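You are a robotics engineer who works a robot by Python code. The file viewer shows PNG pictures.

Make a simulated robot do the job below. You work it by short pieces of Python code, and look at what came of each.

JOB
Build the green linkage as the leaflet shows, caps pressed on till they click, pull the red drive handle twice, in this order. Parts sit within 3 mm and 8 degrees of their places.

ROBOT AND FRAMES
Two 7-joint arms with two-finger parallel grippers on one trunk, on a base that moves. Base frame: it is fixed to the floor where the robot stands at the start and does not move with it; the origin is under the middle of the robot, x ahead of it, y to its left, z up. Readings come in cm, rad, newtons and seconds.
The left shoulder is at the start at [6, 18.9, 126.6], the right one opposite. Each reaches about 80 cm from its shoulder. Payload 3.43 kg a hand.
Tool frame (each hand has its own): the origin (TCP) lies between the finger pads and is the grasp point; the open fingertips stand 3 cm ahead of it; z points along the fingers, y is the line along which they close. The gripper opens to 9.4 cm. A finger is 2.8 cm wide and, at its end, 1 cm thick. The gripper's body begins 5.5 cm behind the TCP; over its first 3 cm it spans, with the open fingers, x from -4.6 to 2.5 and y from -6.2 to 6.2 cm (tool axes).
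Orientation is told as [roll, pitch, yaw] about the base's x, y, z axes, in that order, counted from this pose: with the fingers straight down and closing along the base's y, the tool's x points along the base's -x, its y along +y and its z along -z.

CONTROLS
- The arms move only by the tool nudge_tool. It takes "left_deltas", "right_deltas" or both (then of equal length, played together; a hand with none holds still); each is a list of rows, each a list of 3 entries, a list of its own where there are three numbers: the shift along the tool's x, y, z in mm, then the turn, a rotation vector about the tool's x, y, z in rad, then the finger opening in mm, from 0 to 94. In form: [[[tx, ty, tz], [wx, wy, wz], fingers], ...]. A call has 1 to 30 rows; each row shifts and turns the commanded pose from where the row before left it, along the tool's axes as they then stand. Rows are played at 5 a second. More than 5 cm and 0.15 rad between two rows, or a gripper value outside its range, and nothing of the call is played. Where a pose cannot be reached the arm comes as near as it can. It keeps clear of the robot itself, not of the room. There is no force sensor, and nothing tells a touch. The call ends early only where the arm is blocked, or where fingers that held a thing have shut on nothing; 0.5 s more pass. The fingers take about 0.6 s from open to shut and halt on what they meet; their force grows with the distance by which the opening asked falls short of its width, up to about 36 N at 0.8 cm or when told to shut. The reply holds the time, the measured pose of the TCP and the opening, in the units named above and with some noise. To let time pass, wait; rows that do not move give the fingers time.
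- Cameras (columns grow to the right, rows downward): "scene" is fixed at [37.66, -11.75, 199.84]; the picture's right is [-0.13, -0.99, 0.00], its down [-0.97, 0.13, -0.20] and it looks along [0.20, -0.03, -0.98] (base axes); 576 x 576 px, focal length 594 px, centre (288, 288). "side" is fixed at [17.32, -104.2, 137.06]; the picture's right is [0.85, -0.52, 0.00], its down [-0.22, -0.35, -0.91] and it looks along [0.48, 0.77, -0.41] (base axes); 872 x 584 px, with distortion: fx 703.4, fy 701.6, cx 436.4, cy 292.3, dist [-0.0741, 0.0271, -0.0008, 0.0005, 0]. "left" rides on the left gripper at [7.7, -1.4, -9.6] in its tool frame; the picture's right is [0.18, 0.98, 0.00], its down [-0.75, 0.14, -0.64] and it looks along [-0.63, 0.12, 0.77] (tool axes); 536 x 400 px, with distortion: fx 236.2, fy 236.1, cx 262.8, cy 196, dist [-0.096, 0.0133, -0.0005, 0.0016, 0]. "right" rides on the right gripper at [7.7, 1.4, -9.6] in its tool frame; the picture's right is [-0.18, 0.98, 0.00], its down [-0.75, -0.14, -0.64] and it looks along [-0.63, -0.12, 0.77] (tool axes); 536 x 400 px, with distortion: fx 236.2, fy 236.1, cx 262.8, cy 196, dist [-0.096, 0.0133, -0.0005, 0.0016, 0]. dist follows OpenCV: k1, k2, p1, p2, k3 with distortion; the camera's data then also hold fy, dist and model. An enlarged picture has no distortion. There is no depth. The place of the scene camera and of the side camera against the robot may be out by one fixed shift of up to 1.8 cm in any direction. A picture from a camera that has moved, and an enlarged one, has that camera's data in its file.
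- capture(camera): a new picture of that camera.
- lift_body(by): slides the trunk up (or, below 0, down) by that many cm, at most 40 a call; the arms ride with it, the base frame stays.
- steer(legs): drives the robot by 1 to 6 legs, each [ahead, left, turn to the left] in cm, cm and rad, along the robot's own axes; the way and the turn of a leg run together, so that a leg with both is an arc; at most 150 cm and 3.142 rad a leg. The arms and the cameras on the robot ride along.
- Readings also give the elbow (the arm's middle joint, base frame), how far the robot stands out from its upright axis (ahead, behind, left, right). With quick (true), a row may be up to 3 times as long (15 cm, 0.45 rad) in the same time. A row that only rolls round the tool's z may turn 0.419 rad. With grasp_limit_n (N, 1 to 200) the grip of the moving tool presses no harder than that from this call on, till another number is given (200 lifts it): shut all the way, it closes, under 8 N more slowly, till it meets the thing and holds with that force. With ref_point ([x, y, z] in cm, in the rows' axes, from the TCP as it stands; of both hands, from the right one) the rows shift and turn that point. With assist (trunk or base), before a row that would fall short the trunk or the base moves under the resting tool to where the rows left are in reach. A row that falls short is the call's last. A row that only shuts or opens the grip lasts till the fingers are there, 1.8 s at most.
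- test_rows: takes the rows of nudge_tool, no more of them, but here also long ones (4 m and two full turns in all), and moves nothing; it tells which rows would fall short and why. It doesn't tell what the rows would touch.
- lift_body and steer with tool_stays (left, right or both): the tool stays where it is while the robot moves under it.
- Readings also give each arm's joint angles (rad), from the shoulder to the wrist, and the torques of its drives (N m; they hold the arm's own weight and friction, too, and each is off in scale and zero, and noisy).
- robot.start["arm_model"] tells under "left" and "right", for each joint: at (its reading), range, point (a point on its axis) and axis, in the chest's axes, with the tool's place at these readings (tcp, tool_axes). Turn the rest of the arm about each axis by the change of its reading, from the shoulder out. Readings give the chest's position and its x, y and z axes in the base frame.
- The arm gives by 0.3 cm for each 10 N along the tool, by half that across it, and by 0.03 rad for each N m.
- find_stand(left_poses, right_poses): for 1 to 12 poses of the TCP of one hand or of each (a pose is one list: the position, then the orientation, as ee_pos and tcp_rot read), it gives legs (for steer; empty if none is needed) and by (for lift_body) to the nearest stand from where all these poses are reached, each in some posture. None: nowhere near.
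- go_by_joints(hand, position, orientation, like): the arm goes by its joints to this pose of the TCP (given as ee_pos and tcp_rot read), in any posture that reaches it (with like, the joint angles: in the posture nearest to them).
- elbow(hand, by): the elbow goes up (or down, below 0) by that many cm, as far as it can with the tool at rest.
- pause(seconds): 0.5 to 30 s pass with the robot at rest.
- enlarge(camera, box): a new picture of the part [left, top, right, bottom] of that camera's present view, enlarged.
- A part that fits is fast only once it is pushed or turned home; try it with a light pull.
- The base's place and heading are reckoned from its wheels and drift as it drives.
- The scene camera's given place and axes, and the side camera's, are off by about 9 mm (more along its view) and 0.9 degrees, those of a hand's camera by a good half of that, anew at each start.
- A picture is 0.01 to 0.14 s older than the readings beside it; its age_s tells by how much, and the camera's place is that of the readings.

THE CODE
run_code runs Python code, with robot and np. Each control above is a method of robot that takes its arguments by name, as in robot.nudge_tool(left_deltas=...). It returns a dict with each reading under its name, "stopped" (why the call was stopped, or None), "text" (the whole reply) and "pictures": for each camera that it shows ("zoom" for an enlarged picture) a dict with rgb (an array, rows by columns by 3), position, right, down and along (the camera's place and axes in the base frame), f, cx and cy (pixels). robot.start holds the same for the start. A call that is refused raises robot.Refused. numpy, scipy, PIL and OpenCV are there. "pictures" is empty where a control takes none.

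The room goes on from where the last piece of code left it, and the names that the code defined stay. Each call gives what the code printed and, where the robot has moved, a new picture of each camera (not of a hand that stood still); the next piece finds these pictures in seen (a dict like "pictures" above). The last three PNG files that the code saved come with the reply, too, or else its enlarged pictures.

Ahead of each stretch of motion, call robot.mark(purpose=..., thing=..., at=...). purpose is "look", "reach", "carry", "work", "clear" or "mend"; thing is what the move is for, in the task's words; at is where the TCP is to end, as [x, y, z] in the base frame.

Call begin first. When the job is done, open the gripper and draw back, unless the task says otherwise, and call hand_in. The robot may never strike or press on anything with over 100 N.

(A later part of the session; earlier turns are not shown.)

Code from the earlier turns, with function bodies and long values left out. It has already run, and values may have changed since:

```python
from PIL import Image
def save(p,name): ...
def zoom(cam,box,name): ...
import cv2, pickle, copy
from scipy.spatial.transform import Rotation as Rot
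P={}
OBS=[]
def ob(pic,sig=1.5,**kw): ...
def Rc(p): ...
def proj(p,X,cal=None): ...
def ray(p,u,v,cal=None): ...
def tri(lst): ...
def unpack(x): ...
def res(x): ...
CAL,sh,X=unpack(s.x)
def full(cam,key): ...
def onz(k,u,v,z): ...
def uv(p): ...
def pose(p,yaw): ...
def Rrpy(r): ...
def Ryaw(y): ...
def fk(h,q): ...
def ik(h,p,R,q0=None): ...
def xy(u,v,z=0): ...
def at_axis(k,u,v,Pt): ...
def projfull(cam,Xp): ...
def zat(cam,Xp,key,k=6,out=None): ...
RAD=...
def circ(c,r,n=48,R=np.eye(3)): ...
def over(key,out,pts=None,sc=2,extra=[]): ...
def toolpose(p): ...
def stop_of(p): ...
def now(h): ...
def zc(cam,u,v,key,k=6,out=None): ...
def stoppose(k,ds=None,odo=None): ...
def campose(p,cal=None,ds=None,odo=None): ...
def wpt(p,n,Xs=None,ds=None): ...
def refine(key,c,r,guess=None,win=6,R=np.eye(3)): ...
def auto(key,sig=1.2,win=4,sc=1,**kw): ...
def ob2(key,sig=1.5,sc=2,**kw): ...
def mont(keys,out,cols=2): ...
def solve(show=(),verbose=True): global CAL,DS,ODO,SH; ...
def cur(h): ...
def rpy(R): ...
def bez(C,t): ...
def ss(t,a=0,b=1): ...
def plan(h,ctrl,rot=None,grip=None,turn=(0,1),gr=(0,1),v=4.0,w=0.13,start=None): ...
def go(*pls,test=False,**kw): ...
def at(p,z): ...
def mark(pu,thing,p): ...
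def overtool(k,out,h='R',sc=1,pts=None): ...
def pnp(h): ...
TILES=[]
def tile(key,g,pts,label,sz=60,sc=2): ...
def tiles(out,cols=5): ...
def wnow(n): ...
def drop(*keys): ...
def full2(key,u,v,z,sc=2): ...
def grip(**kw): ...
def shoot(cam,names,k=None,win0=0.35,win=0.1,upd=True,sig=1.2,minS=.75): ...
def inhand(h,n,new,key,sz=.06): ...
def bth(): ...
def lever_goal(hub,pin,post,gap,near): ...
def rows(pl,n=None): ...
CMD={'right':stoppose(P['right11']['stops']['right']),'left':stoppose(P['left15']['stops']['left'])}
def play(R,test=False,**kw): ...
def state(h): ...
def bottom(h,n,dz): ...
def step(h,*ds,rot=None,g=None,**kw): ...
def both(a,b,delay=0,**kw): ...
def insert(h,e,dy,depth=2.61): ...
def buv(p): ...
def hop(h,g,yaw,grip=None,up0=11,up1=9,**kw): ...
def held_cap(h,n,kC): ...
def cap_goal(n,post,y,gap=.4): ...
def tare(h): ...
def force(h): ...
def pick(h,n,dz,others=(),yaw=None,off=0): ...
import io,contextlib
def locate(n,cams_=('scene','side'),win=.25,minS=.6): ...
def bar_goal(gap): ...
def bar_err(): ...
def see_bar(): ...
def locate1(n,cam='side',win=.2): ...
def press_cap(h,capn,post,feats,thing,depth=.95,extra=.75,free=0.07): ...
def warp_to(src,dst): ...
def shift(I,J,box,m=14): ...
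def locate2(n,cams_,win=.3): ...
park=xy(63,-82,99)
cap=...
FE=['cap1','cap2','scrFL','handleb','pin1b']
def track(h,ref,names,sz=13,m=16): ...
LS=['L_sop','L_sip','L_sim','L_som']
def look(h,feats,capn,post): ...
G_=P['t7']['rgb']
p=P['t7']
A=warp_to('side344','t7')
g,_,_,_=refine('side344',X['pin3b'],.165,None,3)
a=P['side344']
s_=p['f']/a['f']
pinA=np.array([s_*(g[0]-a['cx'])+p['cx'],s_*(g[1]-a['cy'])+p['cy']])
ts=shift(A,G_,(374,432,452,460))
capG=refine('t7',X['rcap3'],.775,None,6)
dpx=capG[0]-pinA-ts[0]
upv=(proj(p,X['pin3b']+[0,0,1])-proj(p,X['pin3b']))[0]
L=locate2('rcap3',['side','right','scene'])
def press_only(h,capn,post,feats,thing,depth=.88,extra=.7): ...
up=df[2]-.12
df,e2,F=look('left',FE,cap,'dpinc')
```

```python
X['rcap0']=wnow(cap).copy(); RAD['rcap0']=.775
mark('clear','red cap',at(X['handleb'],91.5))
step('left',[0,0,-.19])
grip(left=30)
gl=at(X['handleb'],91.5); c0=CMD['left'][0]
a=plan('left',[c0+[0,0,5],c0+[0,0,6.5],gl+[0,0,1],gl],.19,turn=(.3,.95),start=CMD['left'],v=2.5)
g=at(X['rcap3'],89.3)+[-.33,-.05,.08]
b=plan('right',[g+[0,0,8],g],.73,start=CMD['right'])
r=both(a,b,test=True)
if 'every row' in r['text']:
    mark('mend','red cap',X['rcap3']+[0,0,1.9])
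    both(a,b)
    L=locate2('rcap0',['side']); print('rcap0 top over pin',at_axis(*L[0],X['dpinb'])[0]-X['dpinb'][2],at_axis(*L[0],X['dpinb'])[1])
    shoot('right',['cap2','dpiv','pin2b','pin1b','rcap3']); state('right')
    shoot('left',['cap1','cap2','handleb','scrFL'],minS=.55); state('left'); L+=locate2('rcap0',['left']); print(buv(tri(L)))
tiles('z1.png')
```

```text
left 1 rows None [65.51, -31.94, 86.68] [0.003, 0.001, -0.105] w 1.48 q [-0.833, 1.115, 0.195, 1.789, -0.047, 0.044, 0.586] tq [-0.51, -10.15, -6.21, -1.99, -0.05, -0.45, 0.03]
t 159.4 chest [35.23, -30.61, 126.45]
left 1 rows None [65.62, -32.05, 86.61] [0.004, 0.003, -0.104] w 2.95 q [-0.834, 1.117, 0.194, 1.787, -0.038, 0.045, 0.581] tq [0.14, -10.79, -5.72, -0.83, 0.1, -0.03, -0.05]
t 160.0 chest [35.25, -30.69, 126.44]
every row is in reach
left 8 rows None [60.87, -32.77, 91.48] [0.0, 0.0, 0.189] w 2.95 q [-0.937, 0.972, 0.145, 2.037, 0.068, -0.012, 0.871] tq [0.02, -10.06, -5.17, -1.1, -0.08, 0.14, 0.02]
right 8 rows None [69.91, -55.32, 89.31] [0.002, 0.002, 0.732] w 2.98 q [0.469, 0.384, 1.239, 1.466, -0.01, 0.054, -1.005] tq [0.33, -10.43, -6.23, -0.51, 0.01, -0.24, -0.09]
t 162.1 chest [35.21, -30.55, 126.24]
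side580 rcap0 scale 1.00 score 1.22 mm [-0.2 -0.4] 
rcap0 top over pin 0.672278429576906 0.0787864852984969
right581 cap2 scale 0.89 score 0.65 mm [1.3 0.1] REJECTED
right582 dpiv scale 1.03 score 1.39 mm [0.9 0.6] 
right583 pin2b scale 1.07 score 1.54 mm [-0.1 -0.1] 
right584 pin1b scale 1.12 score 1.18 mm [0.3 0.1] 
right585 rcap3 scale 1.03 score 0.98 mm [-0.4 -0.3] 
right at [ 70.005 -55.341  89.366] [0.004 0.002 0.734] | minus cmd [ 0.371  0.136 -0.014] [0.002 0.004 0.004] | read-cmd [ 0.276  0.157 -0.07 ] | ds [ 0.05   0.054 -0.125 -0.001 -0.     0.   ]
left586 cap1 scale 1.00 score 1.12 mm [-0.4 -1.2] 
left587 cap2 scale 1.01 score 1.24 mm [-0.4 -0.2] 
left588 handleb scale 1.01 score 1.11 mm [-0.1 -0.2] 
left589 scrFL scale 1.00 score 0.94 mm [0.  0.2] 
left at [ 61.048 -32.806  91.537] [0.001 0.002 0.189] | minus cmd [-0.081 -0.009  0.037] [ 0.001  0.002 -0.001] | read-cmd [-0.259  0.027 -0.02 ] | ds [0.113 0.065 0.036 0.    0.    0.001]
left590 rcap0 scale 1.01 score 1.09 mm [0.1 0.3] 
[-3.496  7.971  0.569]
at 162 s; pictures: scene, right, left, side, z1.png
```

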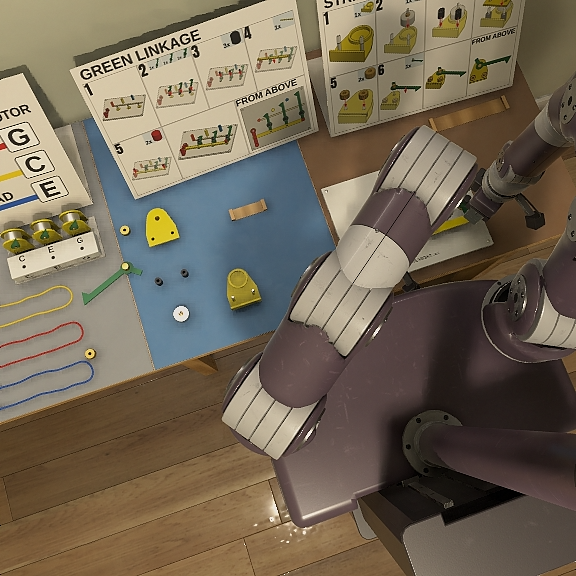

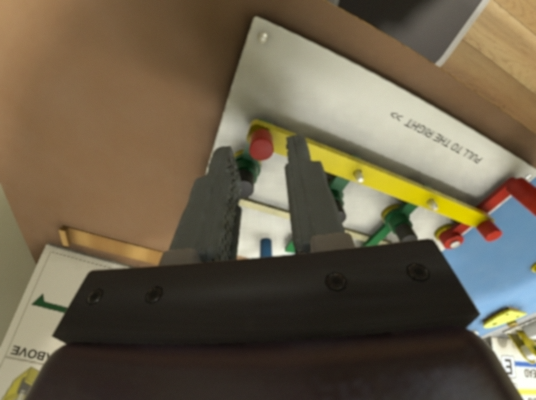

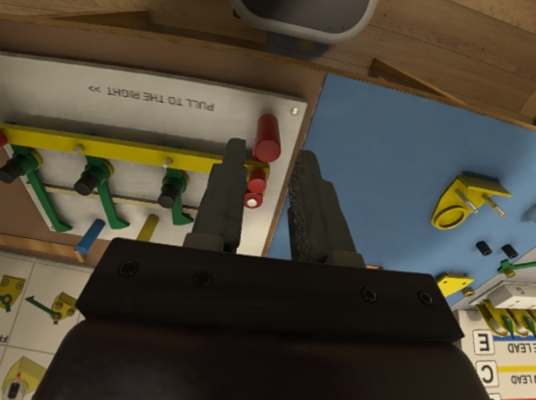

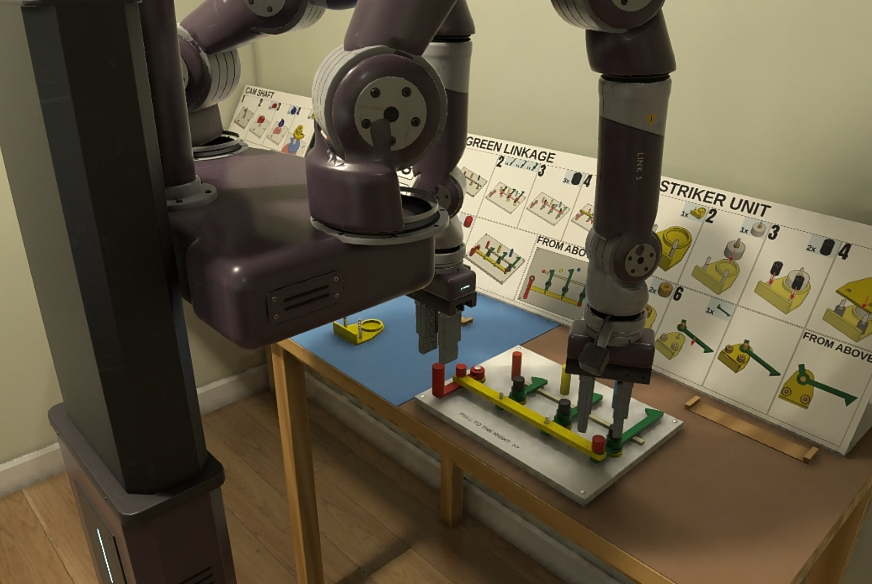

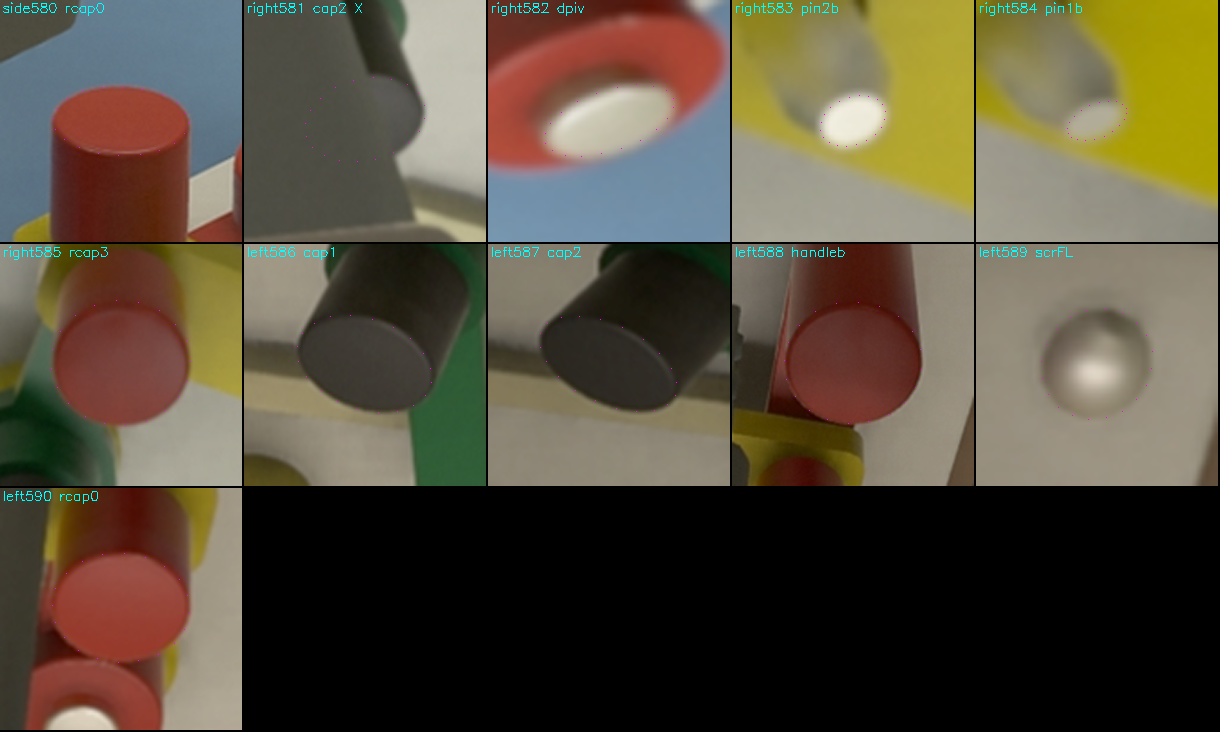

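```python
for n,cs in (('rcap0',['side','left','right']),('rcap3',['side','right'])):
    L=locate2(n,cs,win=.15)
    print(n,buv(tri(L)))
    k,u,v=L[0]
    # side ray cut with the cylinder of radius 3.5 about the pivot
    piv=X['dpiv'] if n=='rcap0' else X['post3']
    from scipy.optimize import brentq
    z=brentq(lambda z:np.linalg.norm((onz(k,u,v,z)-piv)[:2])-3.5,84.5,85.6); print('  at radius 3.5:',buv(onz(k,u,v,z)))
for n,ps in (('cap1','post1'),('cap2','post2'),('cap3','post3')):
    L=locate2(n,['side'],win=.15)
    if L: print(n,at_axis(*L[0],X[ps])[0]-X[ps][2])
TILES.clear()
zat('side',X['rcap0'],'t8'); zat('side',X['rcap3'],'t9')
cr=lambda k,n:cv2.resize(cv2.getRectSubPix(P[k]['rgb'],(200,220),tuple(map(float,proj(P[k],X[n]-[0,0,1.4])[0]))),None,fx=3,fy=3,interpolation=cv2.INTER_CUBIC)
Image.fromarray(np.hstack([cr('t8','rcap0'),cr('t9','rcap3')])).save('z1.png')
```

```text
side591 rcap0 scale 1.00 score 1.22 mm [-0.2 -0.4] 
left592 rcap0 scale 1.01 score 1.09 mm [0.1 0.4] 
right593 rcap0 scale 1.00 score 1.16 mm [0.8 0.3] 
rcap0 [-3.505  7.968  0.576]
  at radius 3.5: [-3.509  7.964  0.573]
side594 rcap3 scale 1.00 score 1.26 mm [ 0.1 -0.1] 
right595 rcap3 scale 1.03 score 0.97 mm [-0.1  0. ] 
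rcap3 [ -3.492 -15.91    0.595]
  at radius 3.5: [ -3.5   -15.914   0.601]
side596 cap1 scale 1.00 score 1.13 mm [-0.1  0. ] 
cap1 0.581595832474818
side597 cap2 scale 1.01 score 1.39 mm [0.2 0.1] 
cap2 0.5797667120295387
side598 cap3 scale 1.10 score 0.72 mm [0.7 0.3] 
cap3 0.571811373941955
at 162 s; pictures: z1.png
```

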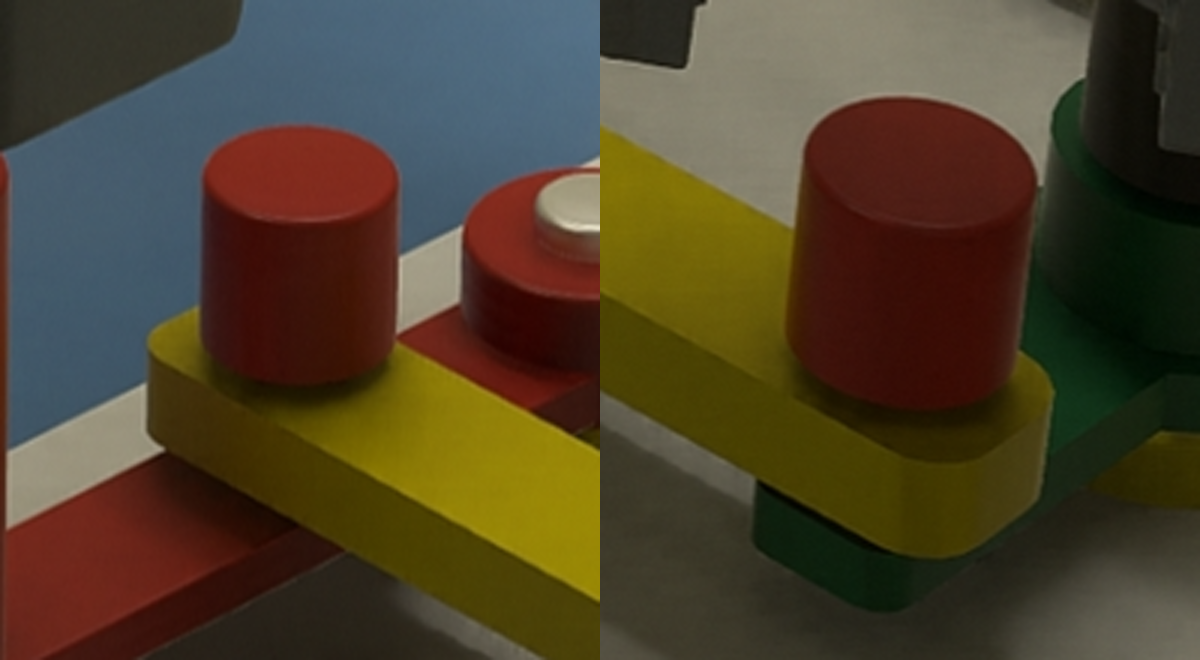

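```python
for hub,pin,tip,peg,ps in (('Shub','Spin','Stip','pegR','post1'),('Mhub','Mpin','Mtip','pegY','post2'),('Lhub','Lpin','Ltip','pegB','post3')):
    ax=(X[hub]-X[pin])[:2]; ax/=np.linalg.norm(ax); t=(X[tip]-X[hub])[:2]; tl=np.array([t@ax,ax[0]*t[1]-ax[1]*t[0]]); pg=(buv(X[peg])-buv(X[ps]))[:2]
    an=np.radians(np.arange(0,40,.1)); d=[np.linalg.norm(np.array([[np.cos(a),-np.sin(a)],[np.sin(a),np.cos(a)]])@tl-pg) for a in an]
    print(tl,pg,'contact at deg',np.degrees(an[np.argmax(np.array(d)<.69)]))
gl=X['handleb']+[0,0,.8]
mark('reach','red drive handle',gl)
a=plan('left',[gl+[0,0,3],gl],.19,v=1.8)
b=plan('right',[CMD['right'][0]+[0,0,8],park],start=CMD['right'])
both(a,b)
shoot('left',['cap1','cap2','handleb','scrFL'],minS=.55); state('left'); p_,R_=cur('left'); d=R_.T@(X['handleb']-p_); print(d)
tiles('z1.png')
if abs(d[0])<.3 and abs(d[1])<.2:
    tare('left')
    play({'left':[[[0,0,0],[0,0,0],0.]]},grasp_limit_n=14); force('left')
```

```text
[5.177 1.863] [4.235 4.073] contact at deg 18.3
[7.711 1.913] [6.638 4.754] contact at deg 17.1
[10.168  1.941] [9.029 5.451] contact at deg 16.7
left 8 rows None [61.07, -32.86, 87.63] [0.0, 0.0, 0.189] w 2.95 q [-0.939, 1.077, 0.185, 1.937, 0.003, -0.059, 0.935] tq [-0.22, -10.25, -5.65, -0.86, 0.08, 0.18, -0.04]
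right 8 rows None [77.82, -68.56, 98.72] [0.004, 0.002, 0.732] w 2.98 q [0.738, 0.422, 0.904, 1.3, -0.002, 0.517, -1.283] tq [-0.06, -13.07, -8.22, -2.78, -0.16, -0.16, -0.01]
t 164.0 chest [35.21, -30.78, 126.36]
left599 cap1 scale 1.00 score 1.39 mm [0.5 0.1] 
left600 cap2 scale 1.01 score 1.33 mm [-0.2  0. ] 
left601 handleb scale 1.03 score 1.13 mm [-0.4 -0.3] 
left602 scrFL scale 1.00 score 0.67 mm [0.1 0.4] 
left at [ 61.014 -32.884  87.713] [0.002 0.001 0.189] | minus cmd [-0.202 -0.091  0.098] [ 0.003  0.003 -0.001] | read-cmd [-0.147 -0.067  0.015] | ds [-0.013 -0.024  0.036 -0.     0.001 -0.   ]
[-0.13   0.061  0.861]
left 1 rows None [60.93, -32.93, 87.63] [0.002, -0.004, 0.188] w 1.76 q [-0.939, 1.079, 0.182, 1.941, 0.061, -0.061, 0.88] tq [-0.64, -10.47, -5.69, -1.15, -0.1, -0.07, 0.04]
t 165.2 chest [35.22, -30.73, 126.36]
force on hand (chest axes) N [0.7 1.6 1. ]
at 165 s; pictures: scene, right, left, side, z1.png
```

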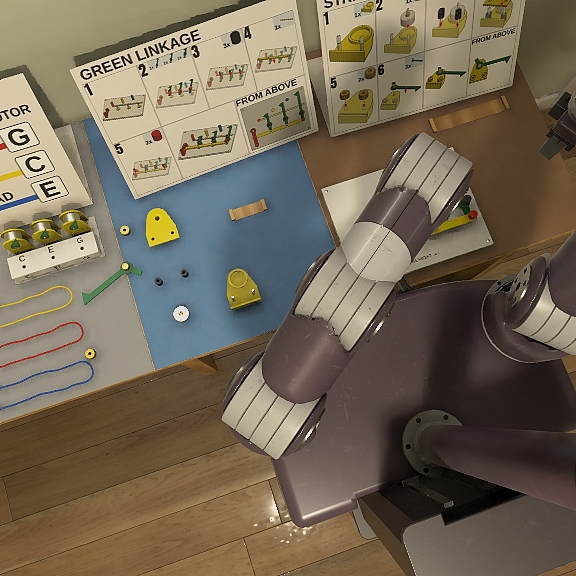

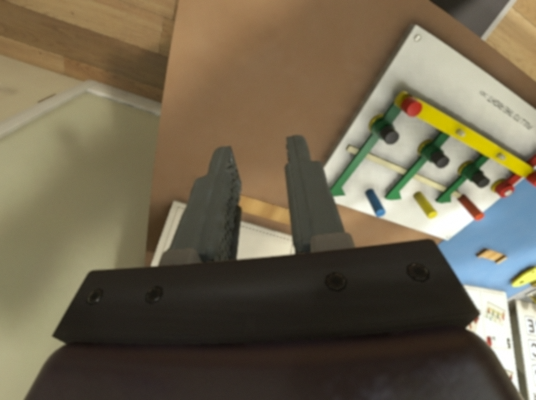

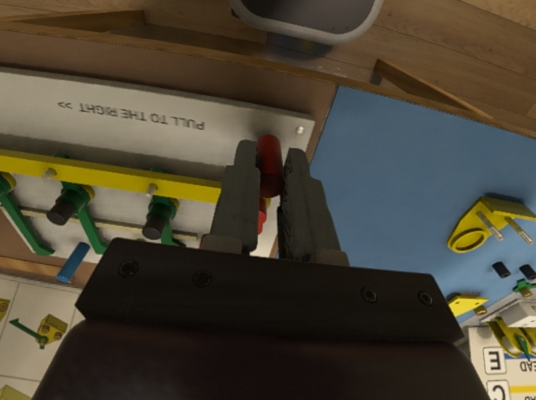

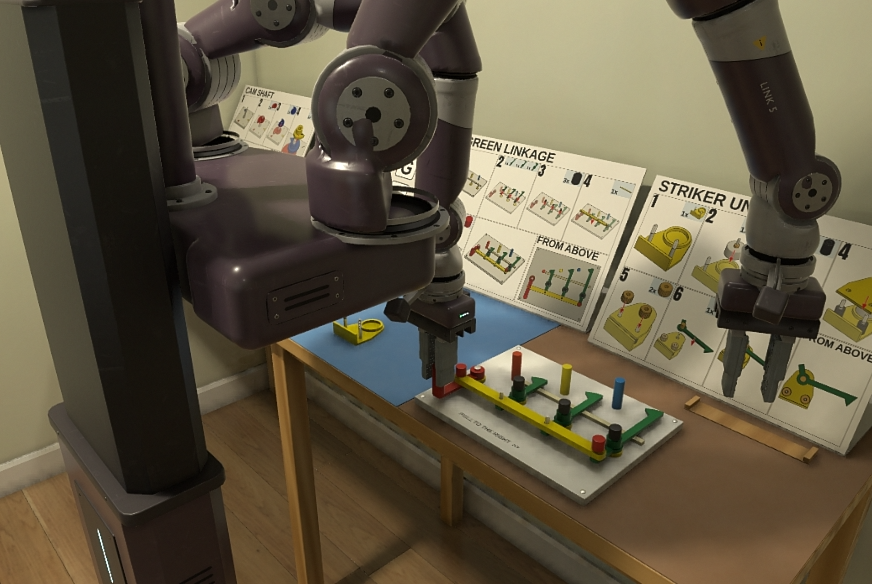

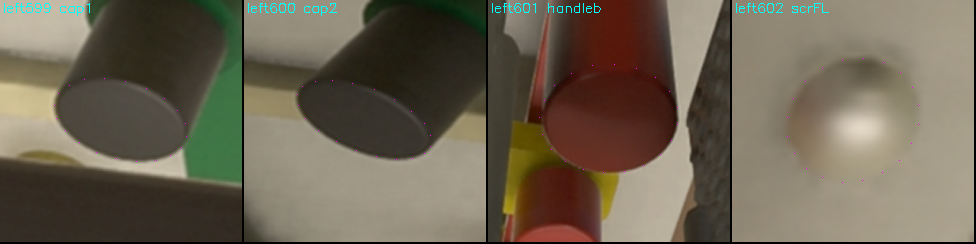

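```python
pivT=R_.T@(X['dpiv']-p_); pivT[2]=0; print(pivT)
def arc(deg,prof=(.06,.12,.18,.2,.18,.13,.08,.05)):
    out=[]
    for f in prof:
        w=np.array([0,0,-np.radians(deg)*f/sum(prof)]); Rr=Rot.from_rotvec(w).as_matrix()
        out.append([(10*(pivT-Rr@pivT)).tolist(),w.tolist(),0.])
    return out
def ang(n,piv,guess):
    a=np.radians(guess); Rz=Rot.from_rotvec([0,0,a]).as_matrix(); X['tmp']=X[piv]+Rz@(X[n]-X[piv]); RAD['tmp']=RAD[n]
    with contextlib.redirect_stdout(io.StringIO()): L=locate2('tmp',['side'],win=.3 if RAD[n]>.5 else .2)
    TILES.clear()
    if not L: return None
    d=buv(onz(*L[0],X[n][2]))-buv(X[piv]); return round(float(np.degrees(np.arctan2(-d[1],-d[0]))),1),round(float(np.hypot(*d[:2])),2)
X['rcap0']=tri(locate2('rcap0',['side','right'],win=.15)); TILES.clear()
def angles(g): print('angles',[ang(n,p,g) for n,p in (('rcap0','dpiv'),('pin1b','post1'),('pin2b','post2'),('rcap3','post3'))])
angles(0); tare('left')
end=X['dpiv']+Rot.from_rotvec([0,0,np.radians(18)]).as_matrix()@(p_-X['dpiv'])
mark('work','red drive handle',end)
play({'left':arc(18)}); force('left'); angles(17)
zat('side',X['post2']+[0,4,-1],'t1',k=3.2,out='z1.png'); zat('right',X['pegY']-[0,0,3],'t2',k=3,out='z2.png')
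```

```text
[-8.123  0.043  0.   ]
side603 rcap0 scale 1.00 score 1.22 mm [-0.2 -0.4] 
rcap0 out of view
angles [None, (0.2, 3.62), (0.5, 3.59), (-1.1, 3.48)]
left 8 rows None [61.77, -34.96, 87.59] [0.004, 0.001, 0.501] w 1.76 q [-0.967, 1.126, 0.106, 1.899, 0.047, 0.012, 1.234] tq [-1.05, -12.21, -8.93, -3.86, 0.06, -1.83, 0.06]
t 167.5 chest [35.09, -30.73, 126.25]
force on hand (chest axes) N [-3.1  6.3  2.8]
angles [None, (13.8, 3.62), (13.8, 3.59), (13.7, 3.54)]
at 167 s; pictures: scene, left, side, z1.png, z2.png
```

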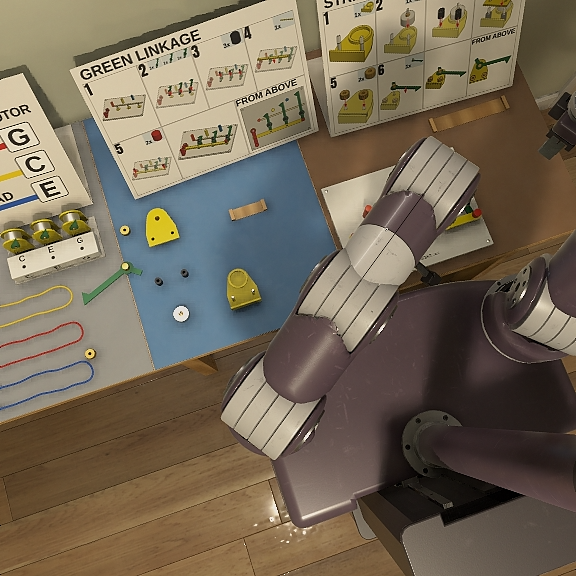

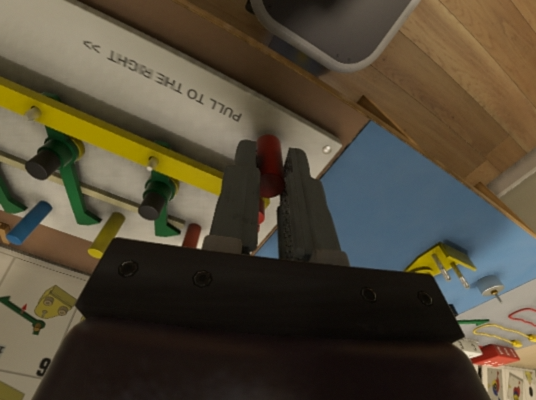

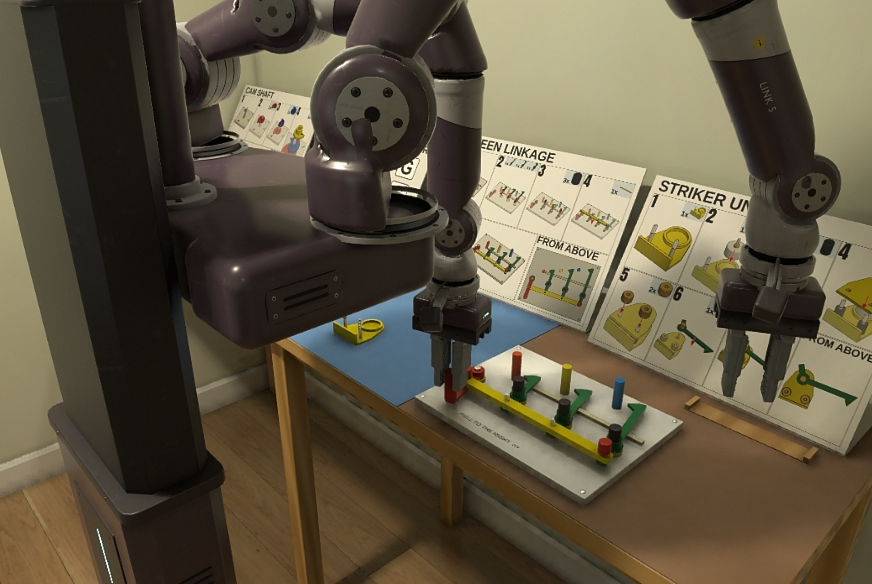

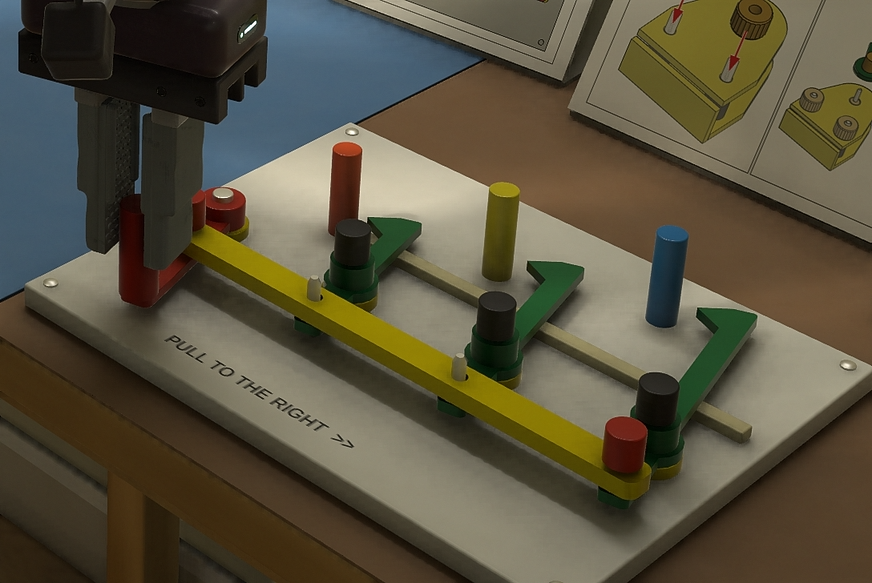

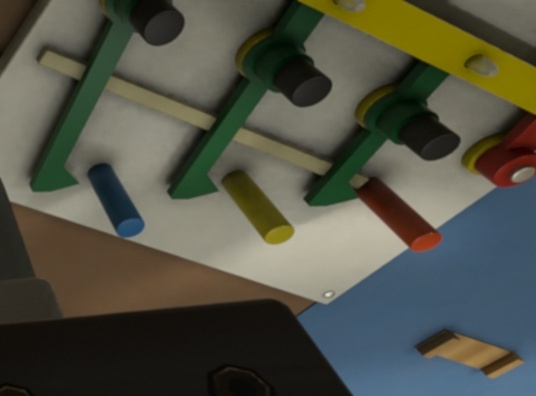

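```python
zat('side',X['handleb']+[1,-1,-3],'t3')
play({'left':arc(1.5,(.5,.5))}); force('left'); angles(14.5)
zat('side',X['handleb']+[1,-1,-3],'t4',out='z1.png')
q=proj(P['t3'],X['dpiv']+Rot.from_rotvec([0,0,np.radians(15.7)]).as_matrix()@(at(X['handleb'],82.2)-X['dpiv']))[0].astype(int)
print(shift(P['t3']['rgb'],P['t4']['rgb'],(q[0]-45,q[1]-10,q[0]+40,q[1]+35)))
```

```text
left 2 rows None [61.79, -34.96, 87.58] [0.005, 0.003, 0.526] w 1.77 q [-0.969, 1.133, 0.094, 1.901, 0.012, 0.021, 1.295] tq [-1.89, -13.03, -9.84, -4.98, 0.04, -2.82, 0.08]
t 168.2 chest [35.26, -30.46, 126.31]
force on hand (chest axes) N [-2.9 10.6  5.6]
angles [None, (13.7, 3.61), (13.6, 3.6), (13.7, 3.54)]
(array([0., 0.]), 1.0)
at 168 s; pictures: scene, side, z1.png
```

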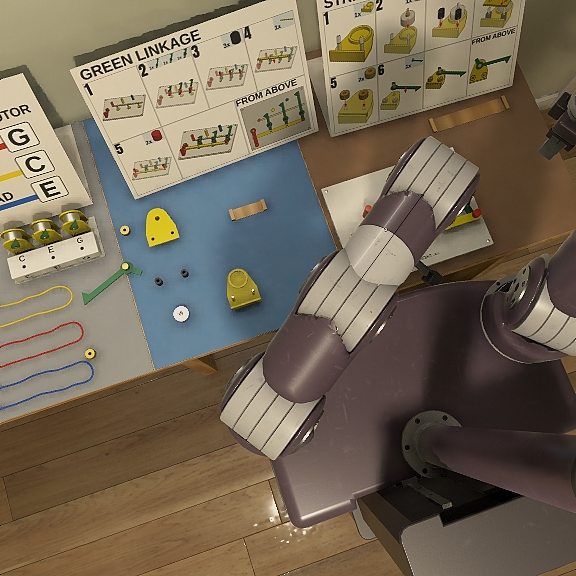

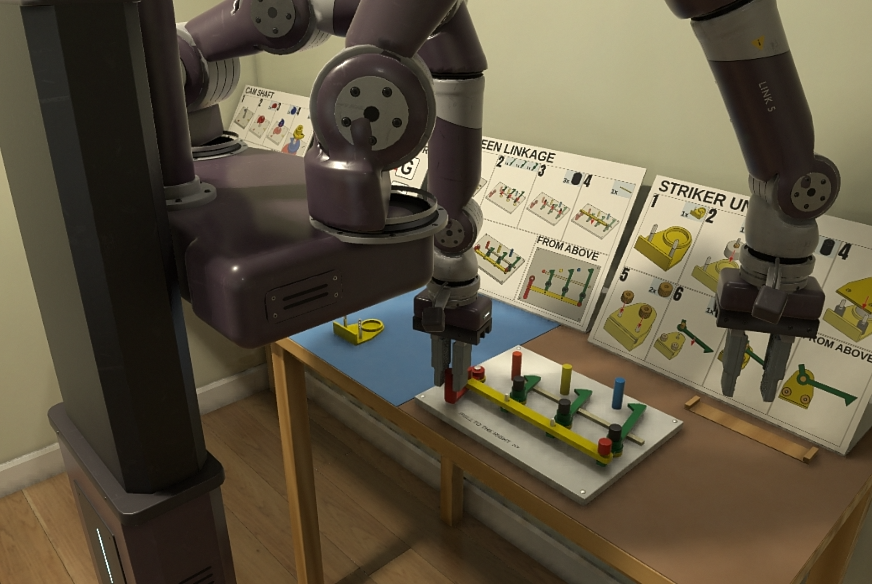

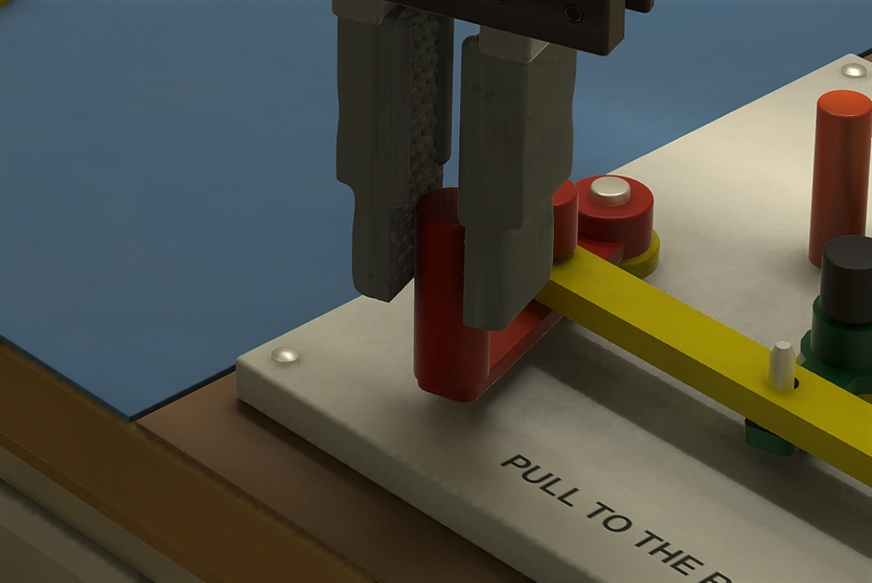

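```python
def hshift(ref):
    zat('side',X['handleb']+[1,-1,-3],'t5')
    if ref=='stop': return shift(P['t3']['rgb'],P['t5']['rgb'],(q[0]-45,q[1]-10,q[0]+40,q[1]+35),20)
    q0=proj(P['t5'],at(X['handleb'],82.2))[0].astype(int)
    return shift(warp_to('d_b1','t5'),P['t5']['rgb'],(q0[0]-45,q0[1]-10,q0[0]+40,q0[1]+35),20)
mark('work','red drive handle',p_)
play({'left':arc(-19.9)}); force('left'); angles(1.5); print('vs rest',hshift('rest'))
mark('work','red drive handle',end)
play({'left':arc(17.8)}); force('left'); angles(13.7); print('vs stop',hshift('stop'))
save(P['t5'],'z1.png')
if np.abs(hshift('stop')[0]).max()<1.5:
    mark('work','red drive handle',p_)
    play({'left':arc(-17.8)}); force('left'); angles(1.5); print('vs rest',hshift('rest'))
    zat('side',X['post2']+[0,4,-1],'t1',k=3.2,out='z2.png')
```

```text
left 8 rows None [61.1, -32.85, 87.58] [0.0, -0.001, 0.186] w 1.77 q [-0.935, 1.079, 0.182, 1.941, 0.0, -0.059, 0.934] tq [0.04, -10.65, -6.46, -1.13, 0.07, -0.46, -0.1]
t 170.0 chest [35.21, -30.62, 126.33]
force on hand (chest axes) N [-2.6 -0.6  0.3]
angles [None, (2.4, 3.62), (2.5, 3.6), (2.4, 3.5)]
vs rest (array([ 0.  , -0.25]), 0.99)
left 8 rows None [61.8, -34.88, 87.54] [0.002, 0.001, 0.492] w 1.77 q [-0.967, 1.1, 0.157, 1.871, 0.042, 0.017, 1.229] tq [0.12, -12.19, -7.79, -3.53, 0.1, -1.42, 0.04]
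t 171.9 chest [35.17, -30.57, 126.33]
force on hand (chest axes) N [-4.9  3.2  2. ]
angles [None, (13.7, 3.62), (13.7, 3.6), (13.7, 3.53)]
vs stop (array([0., 0.]), 1.0)
left 8 rows None [61.05, -32.73, 87.67] [-0.001, 0.003, 0.187] w 1.76 q [-0.934, 1.051, 0.236, 1.908, -0.037, -0.052, 0.969] tq [0.68, -10.99, -6.2, -1.19, 0.13, -0.55, -0.1]
t 173.7 chest [35.18, -30.67, 126.33]
force on hand (chest axes) N [-4.2 -1.4  0.5]
angles [None, (2.4, 3.62), (2.5, 3.6), (2.4, 3.5)]
vs rest (array([ 0.  , -0.25]), 0.99)
at 174 s; pictures: scene, left, side, z1.png, z2.png
```

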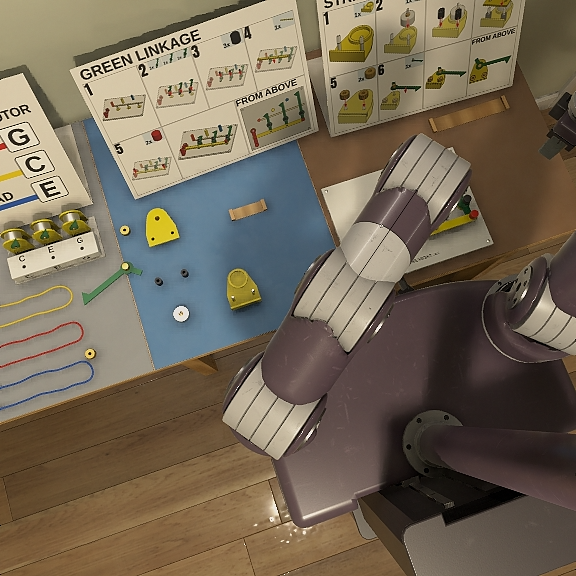

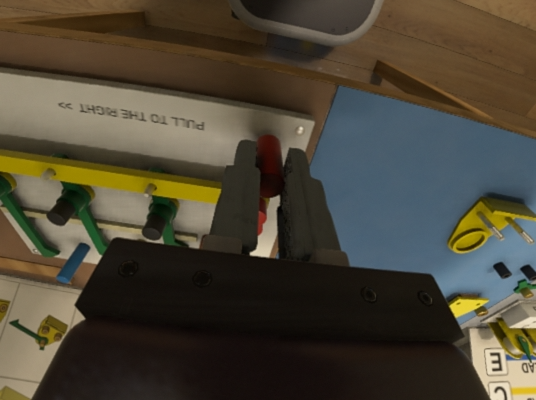

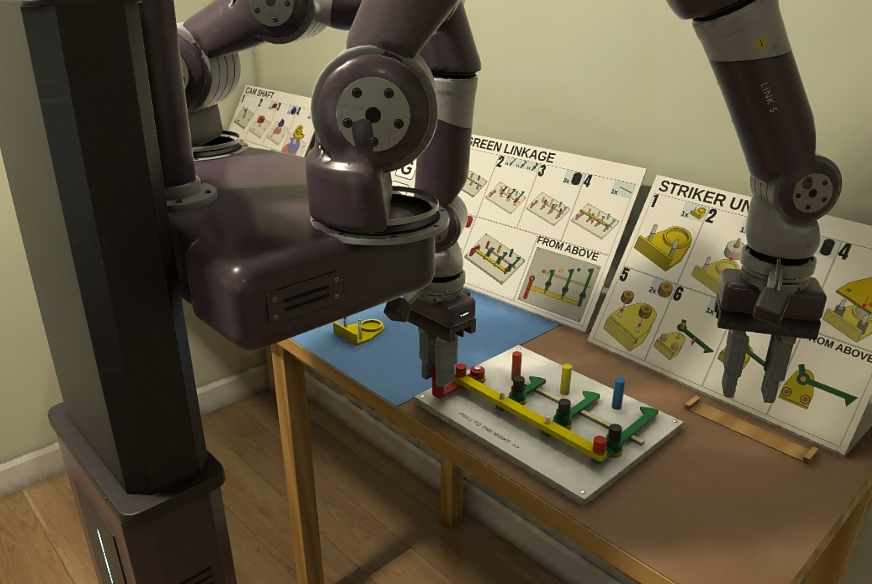

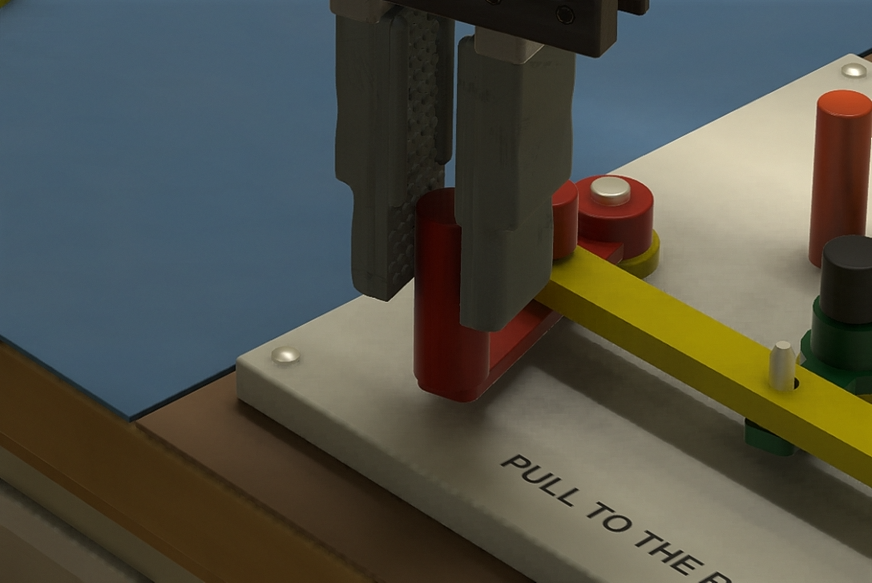

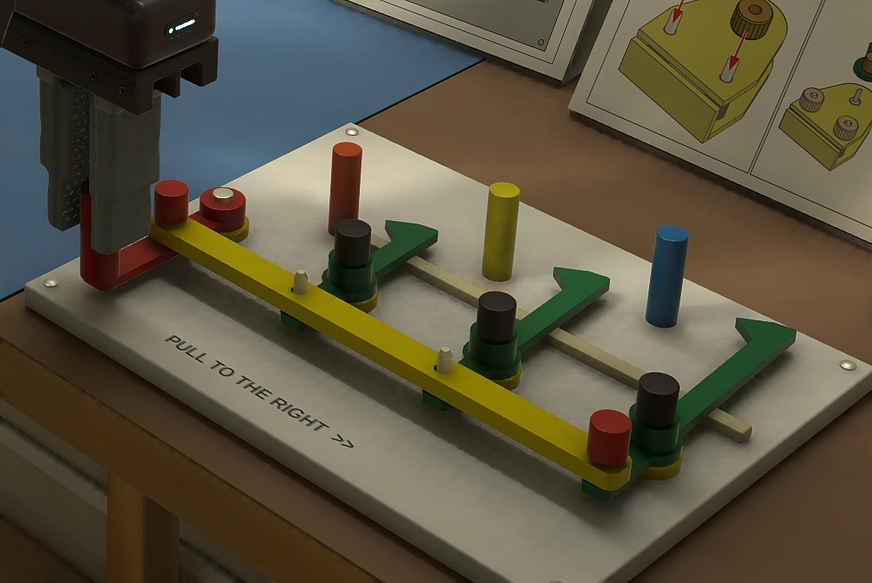

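```python
pl=xy(66,-22,101)
mark('clear','red drive handle',pl)
grip(left=36)
c0=CMD['left'][0]
go(plan('left',[c0+[0,0,6],c0+xy(5,1,8),pl],None,start=CMD['left']))
X['rcap0']=X['dpinc']+[0,0,.645]
for n in ('cap1','cap2','cap3','rcap0','rcap3','handleb'): locate(n,win=.3)
TILES.clear()
zat('scene',X['post2']+[0,4,-1],'t1',k=3.2,out='z1.png'); zat('side',X['post2']+[0,4,-1],'t2',k=3.2,out='z2.png')
zc('scene',125,290,'t3',k=2.3,out='z3.png')
```

```text
left 1 rows None [61.05, -32.64, 87.6] [0.0, 0.001, 0.179] w 3.56 q [-0.932, 1.049, 0.236, 1.908, -0.033, -0.051, 0.956] tq [-0.39, -10.39, -5.17, -0.57, 0.07, 0.0, -0.03]
t 174.3 chest [35.24, -30.63, 126.33]
left 11 rows None [68.94, -9.27, 100.92] [0.0, 0.002, 0.177] w 3.56 q [-0.134, 0.641, 0.162, 2.162, 0.007, 0.178, 0.115] tq [-0.4, -9.08, -5.57, -1.59, 0.01, -0.05, 0.0]
t 177.0 chest [35.05, -30.63, 126.34]
aim [ 68.969  -9.124 101.   ] [-0.001 -0.002  0.184]
cap1 board coords [-0.004 -0.012  0.584] px err 0.1
cap2 board coords [ 0.007 -7.99   0.583] px err 0.2
cap3 board coords [  0.005 -15.975   0.589] px err 0.3
rcap0 board coords [-3.53   7.945  0.598] px err 0.2
rcap3 board coords [ -3.49  -16.113   0.577] px err 0.1
handleb board coords [-7.994  7.968  2.417] px err 0.2
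at 177 s; pictures: scene, left, side, z1.png, z2.png, z3.png
```

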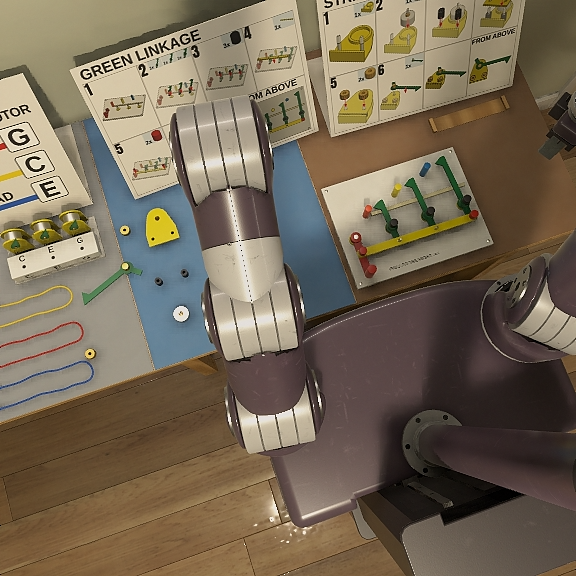

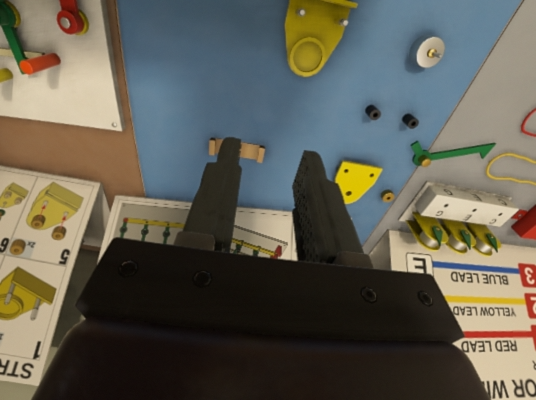

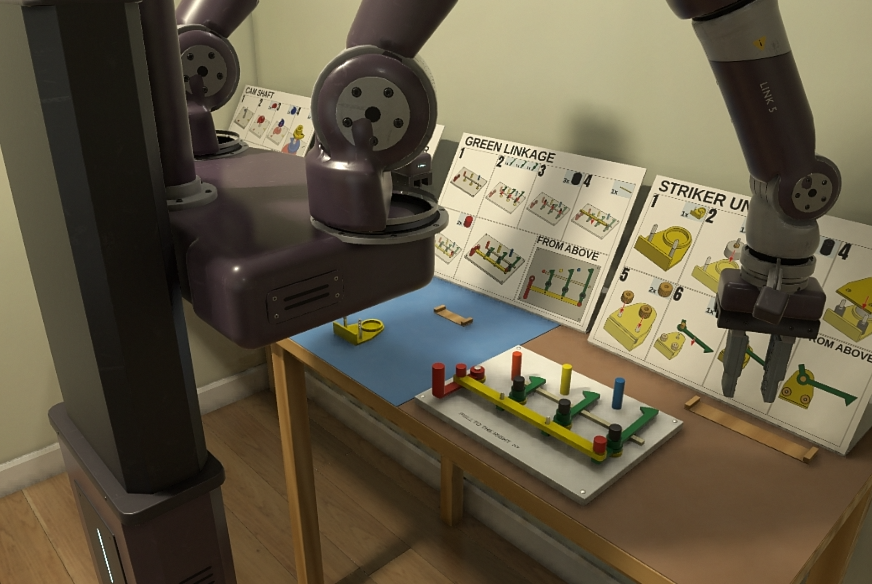

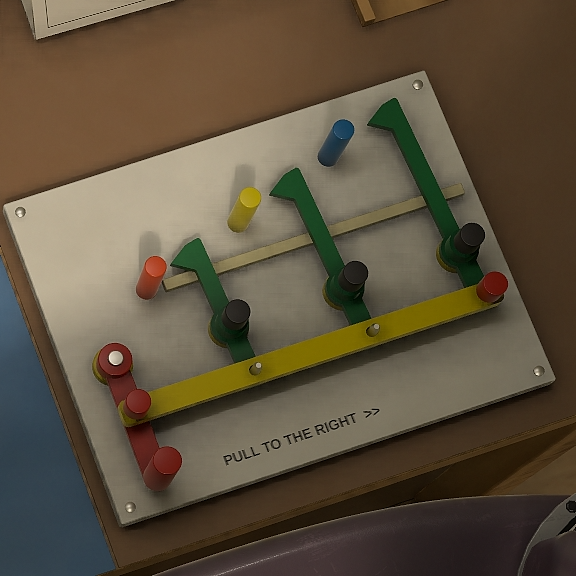

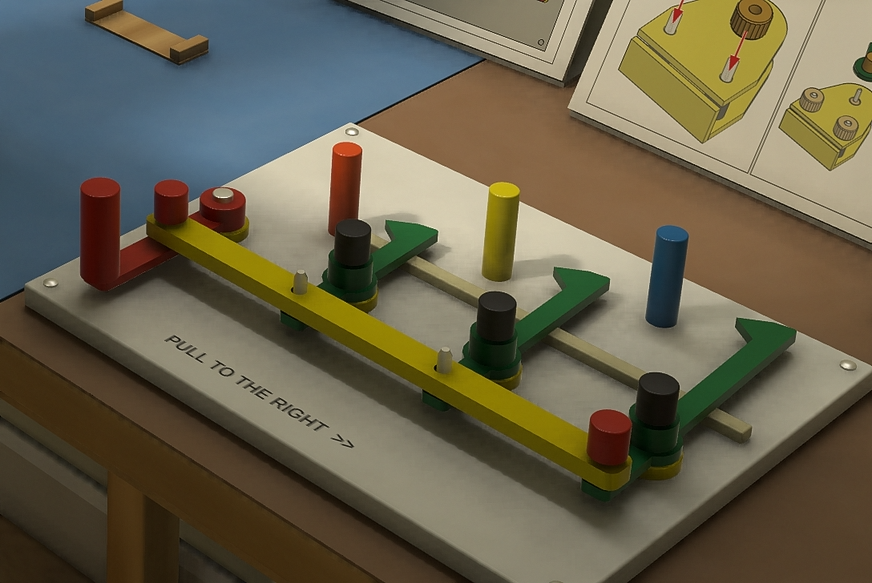

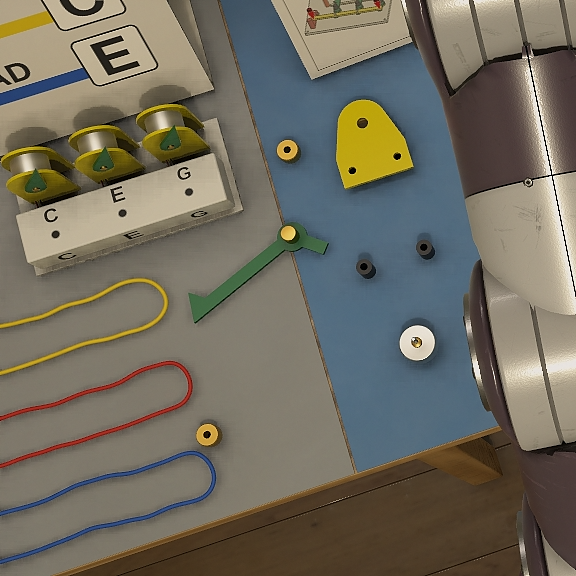

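```python
zat('side',X['rcap0'],'t5'); qq=proj(P['t5'],X['rcap0'])[0].astype(int)
print(shift(warp_to('side591','t5'),P['t5']['rgb'],(qq[0]-38,qq[1]-25,qq[0]+38,qq[1]+30)))
angles(2); TILES.clear(); save(P['t5'],'z1.png')
```

```text
(array([ 0.  , -0.25]), 1.0)
angles [(0.3, 3.49), (2.6, 3.62), (2.5, 3.61), (2.4, 3.5)]
at 177 s; pictures: z1.png
```

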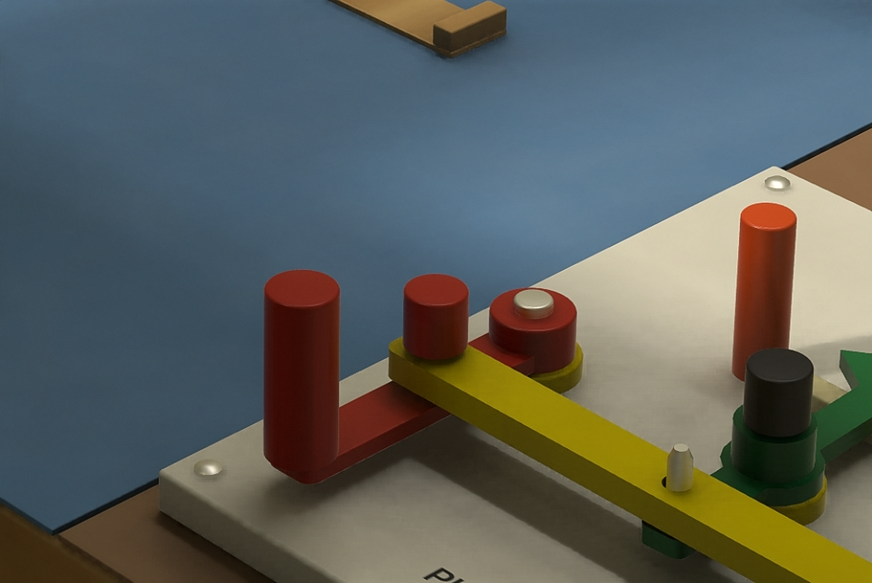

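Request:
hand_in()

```text
Handed in.
```

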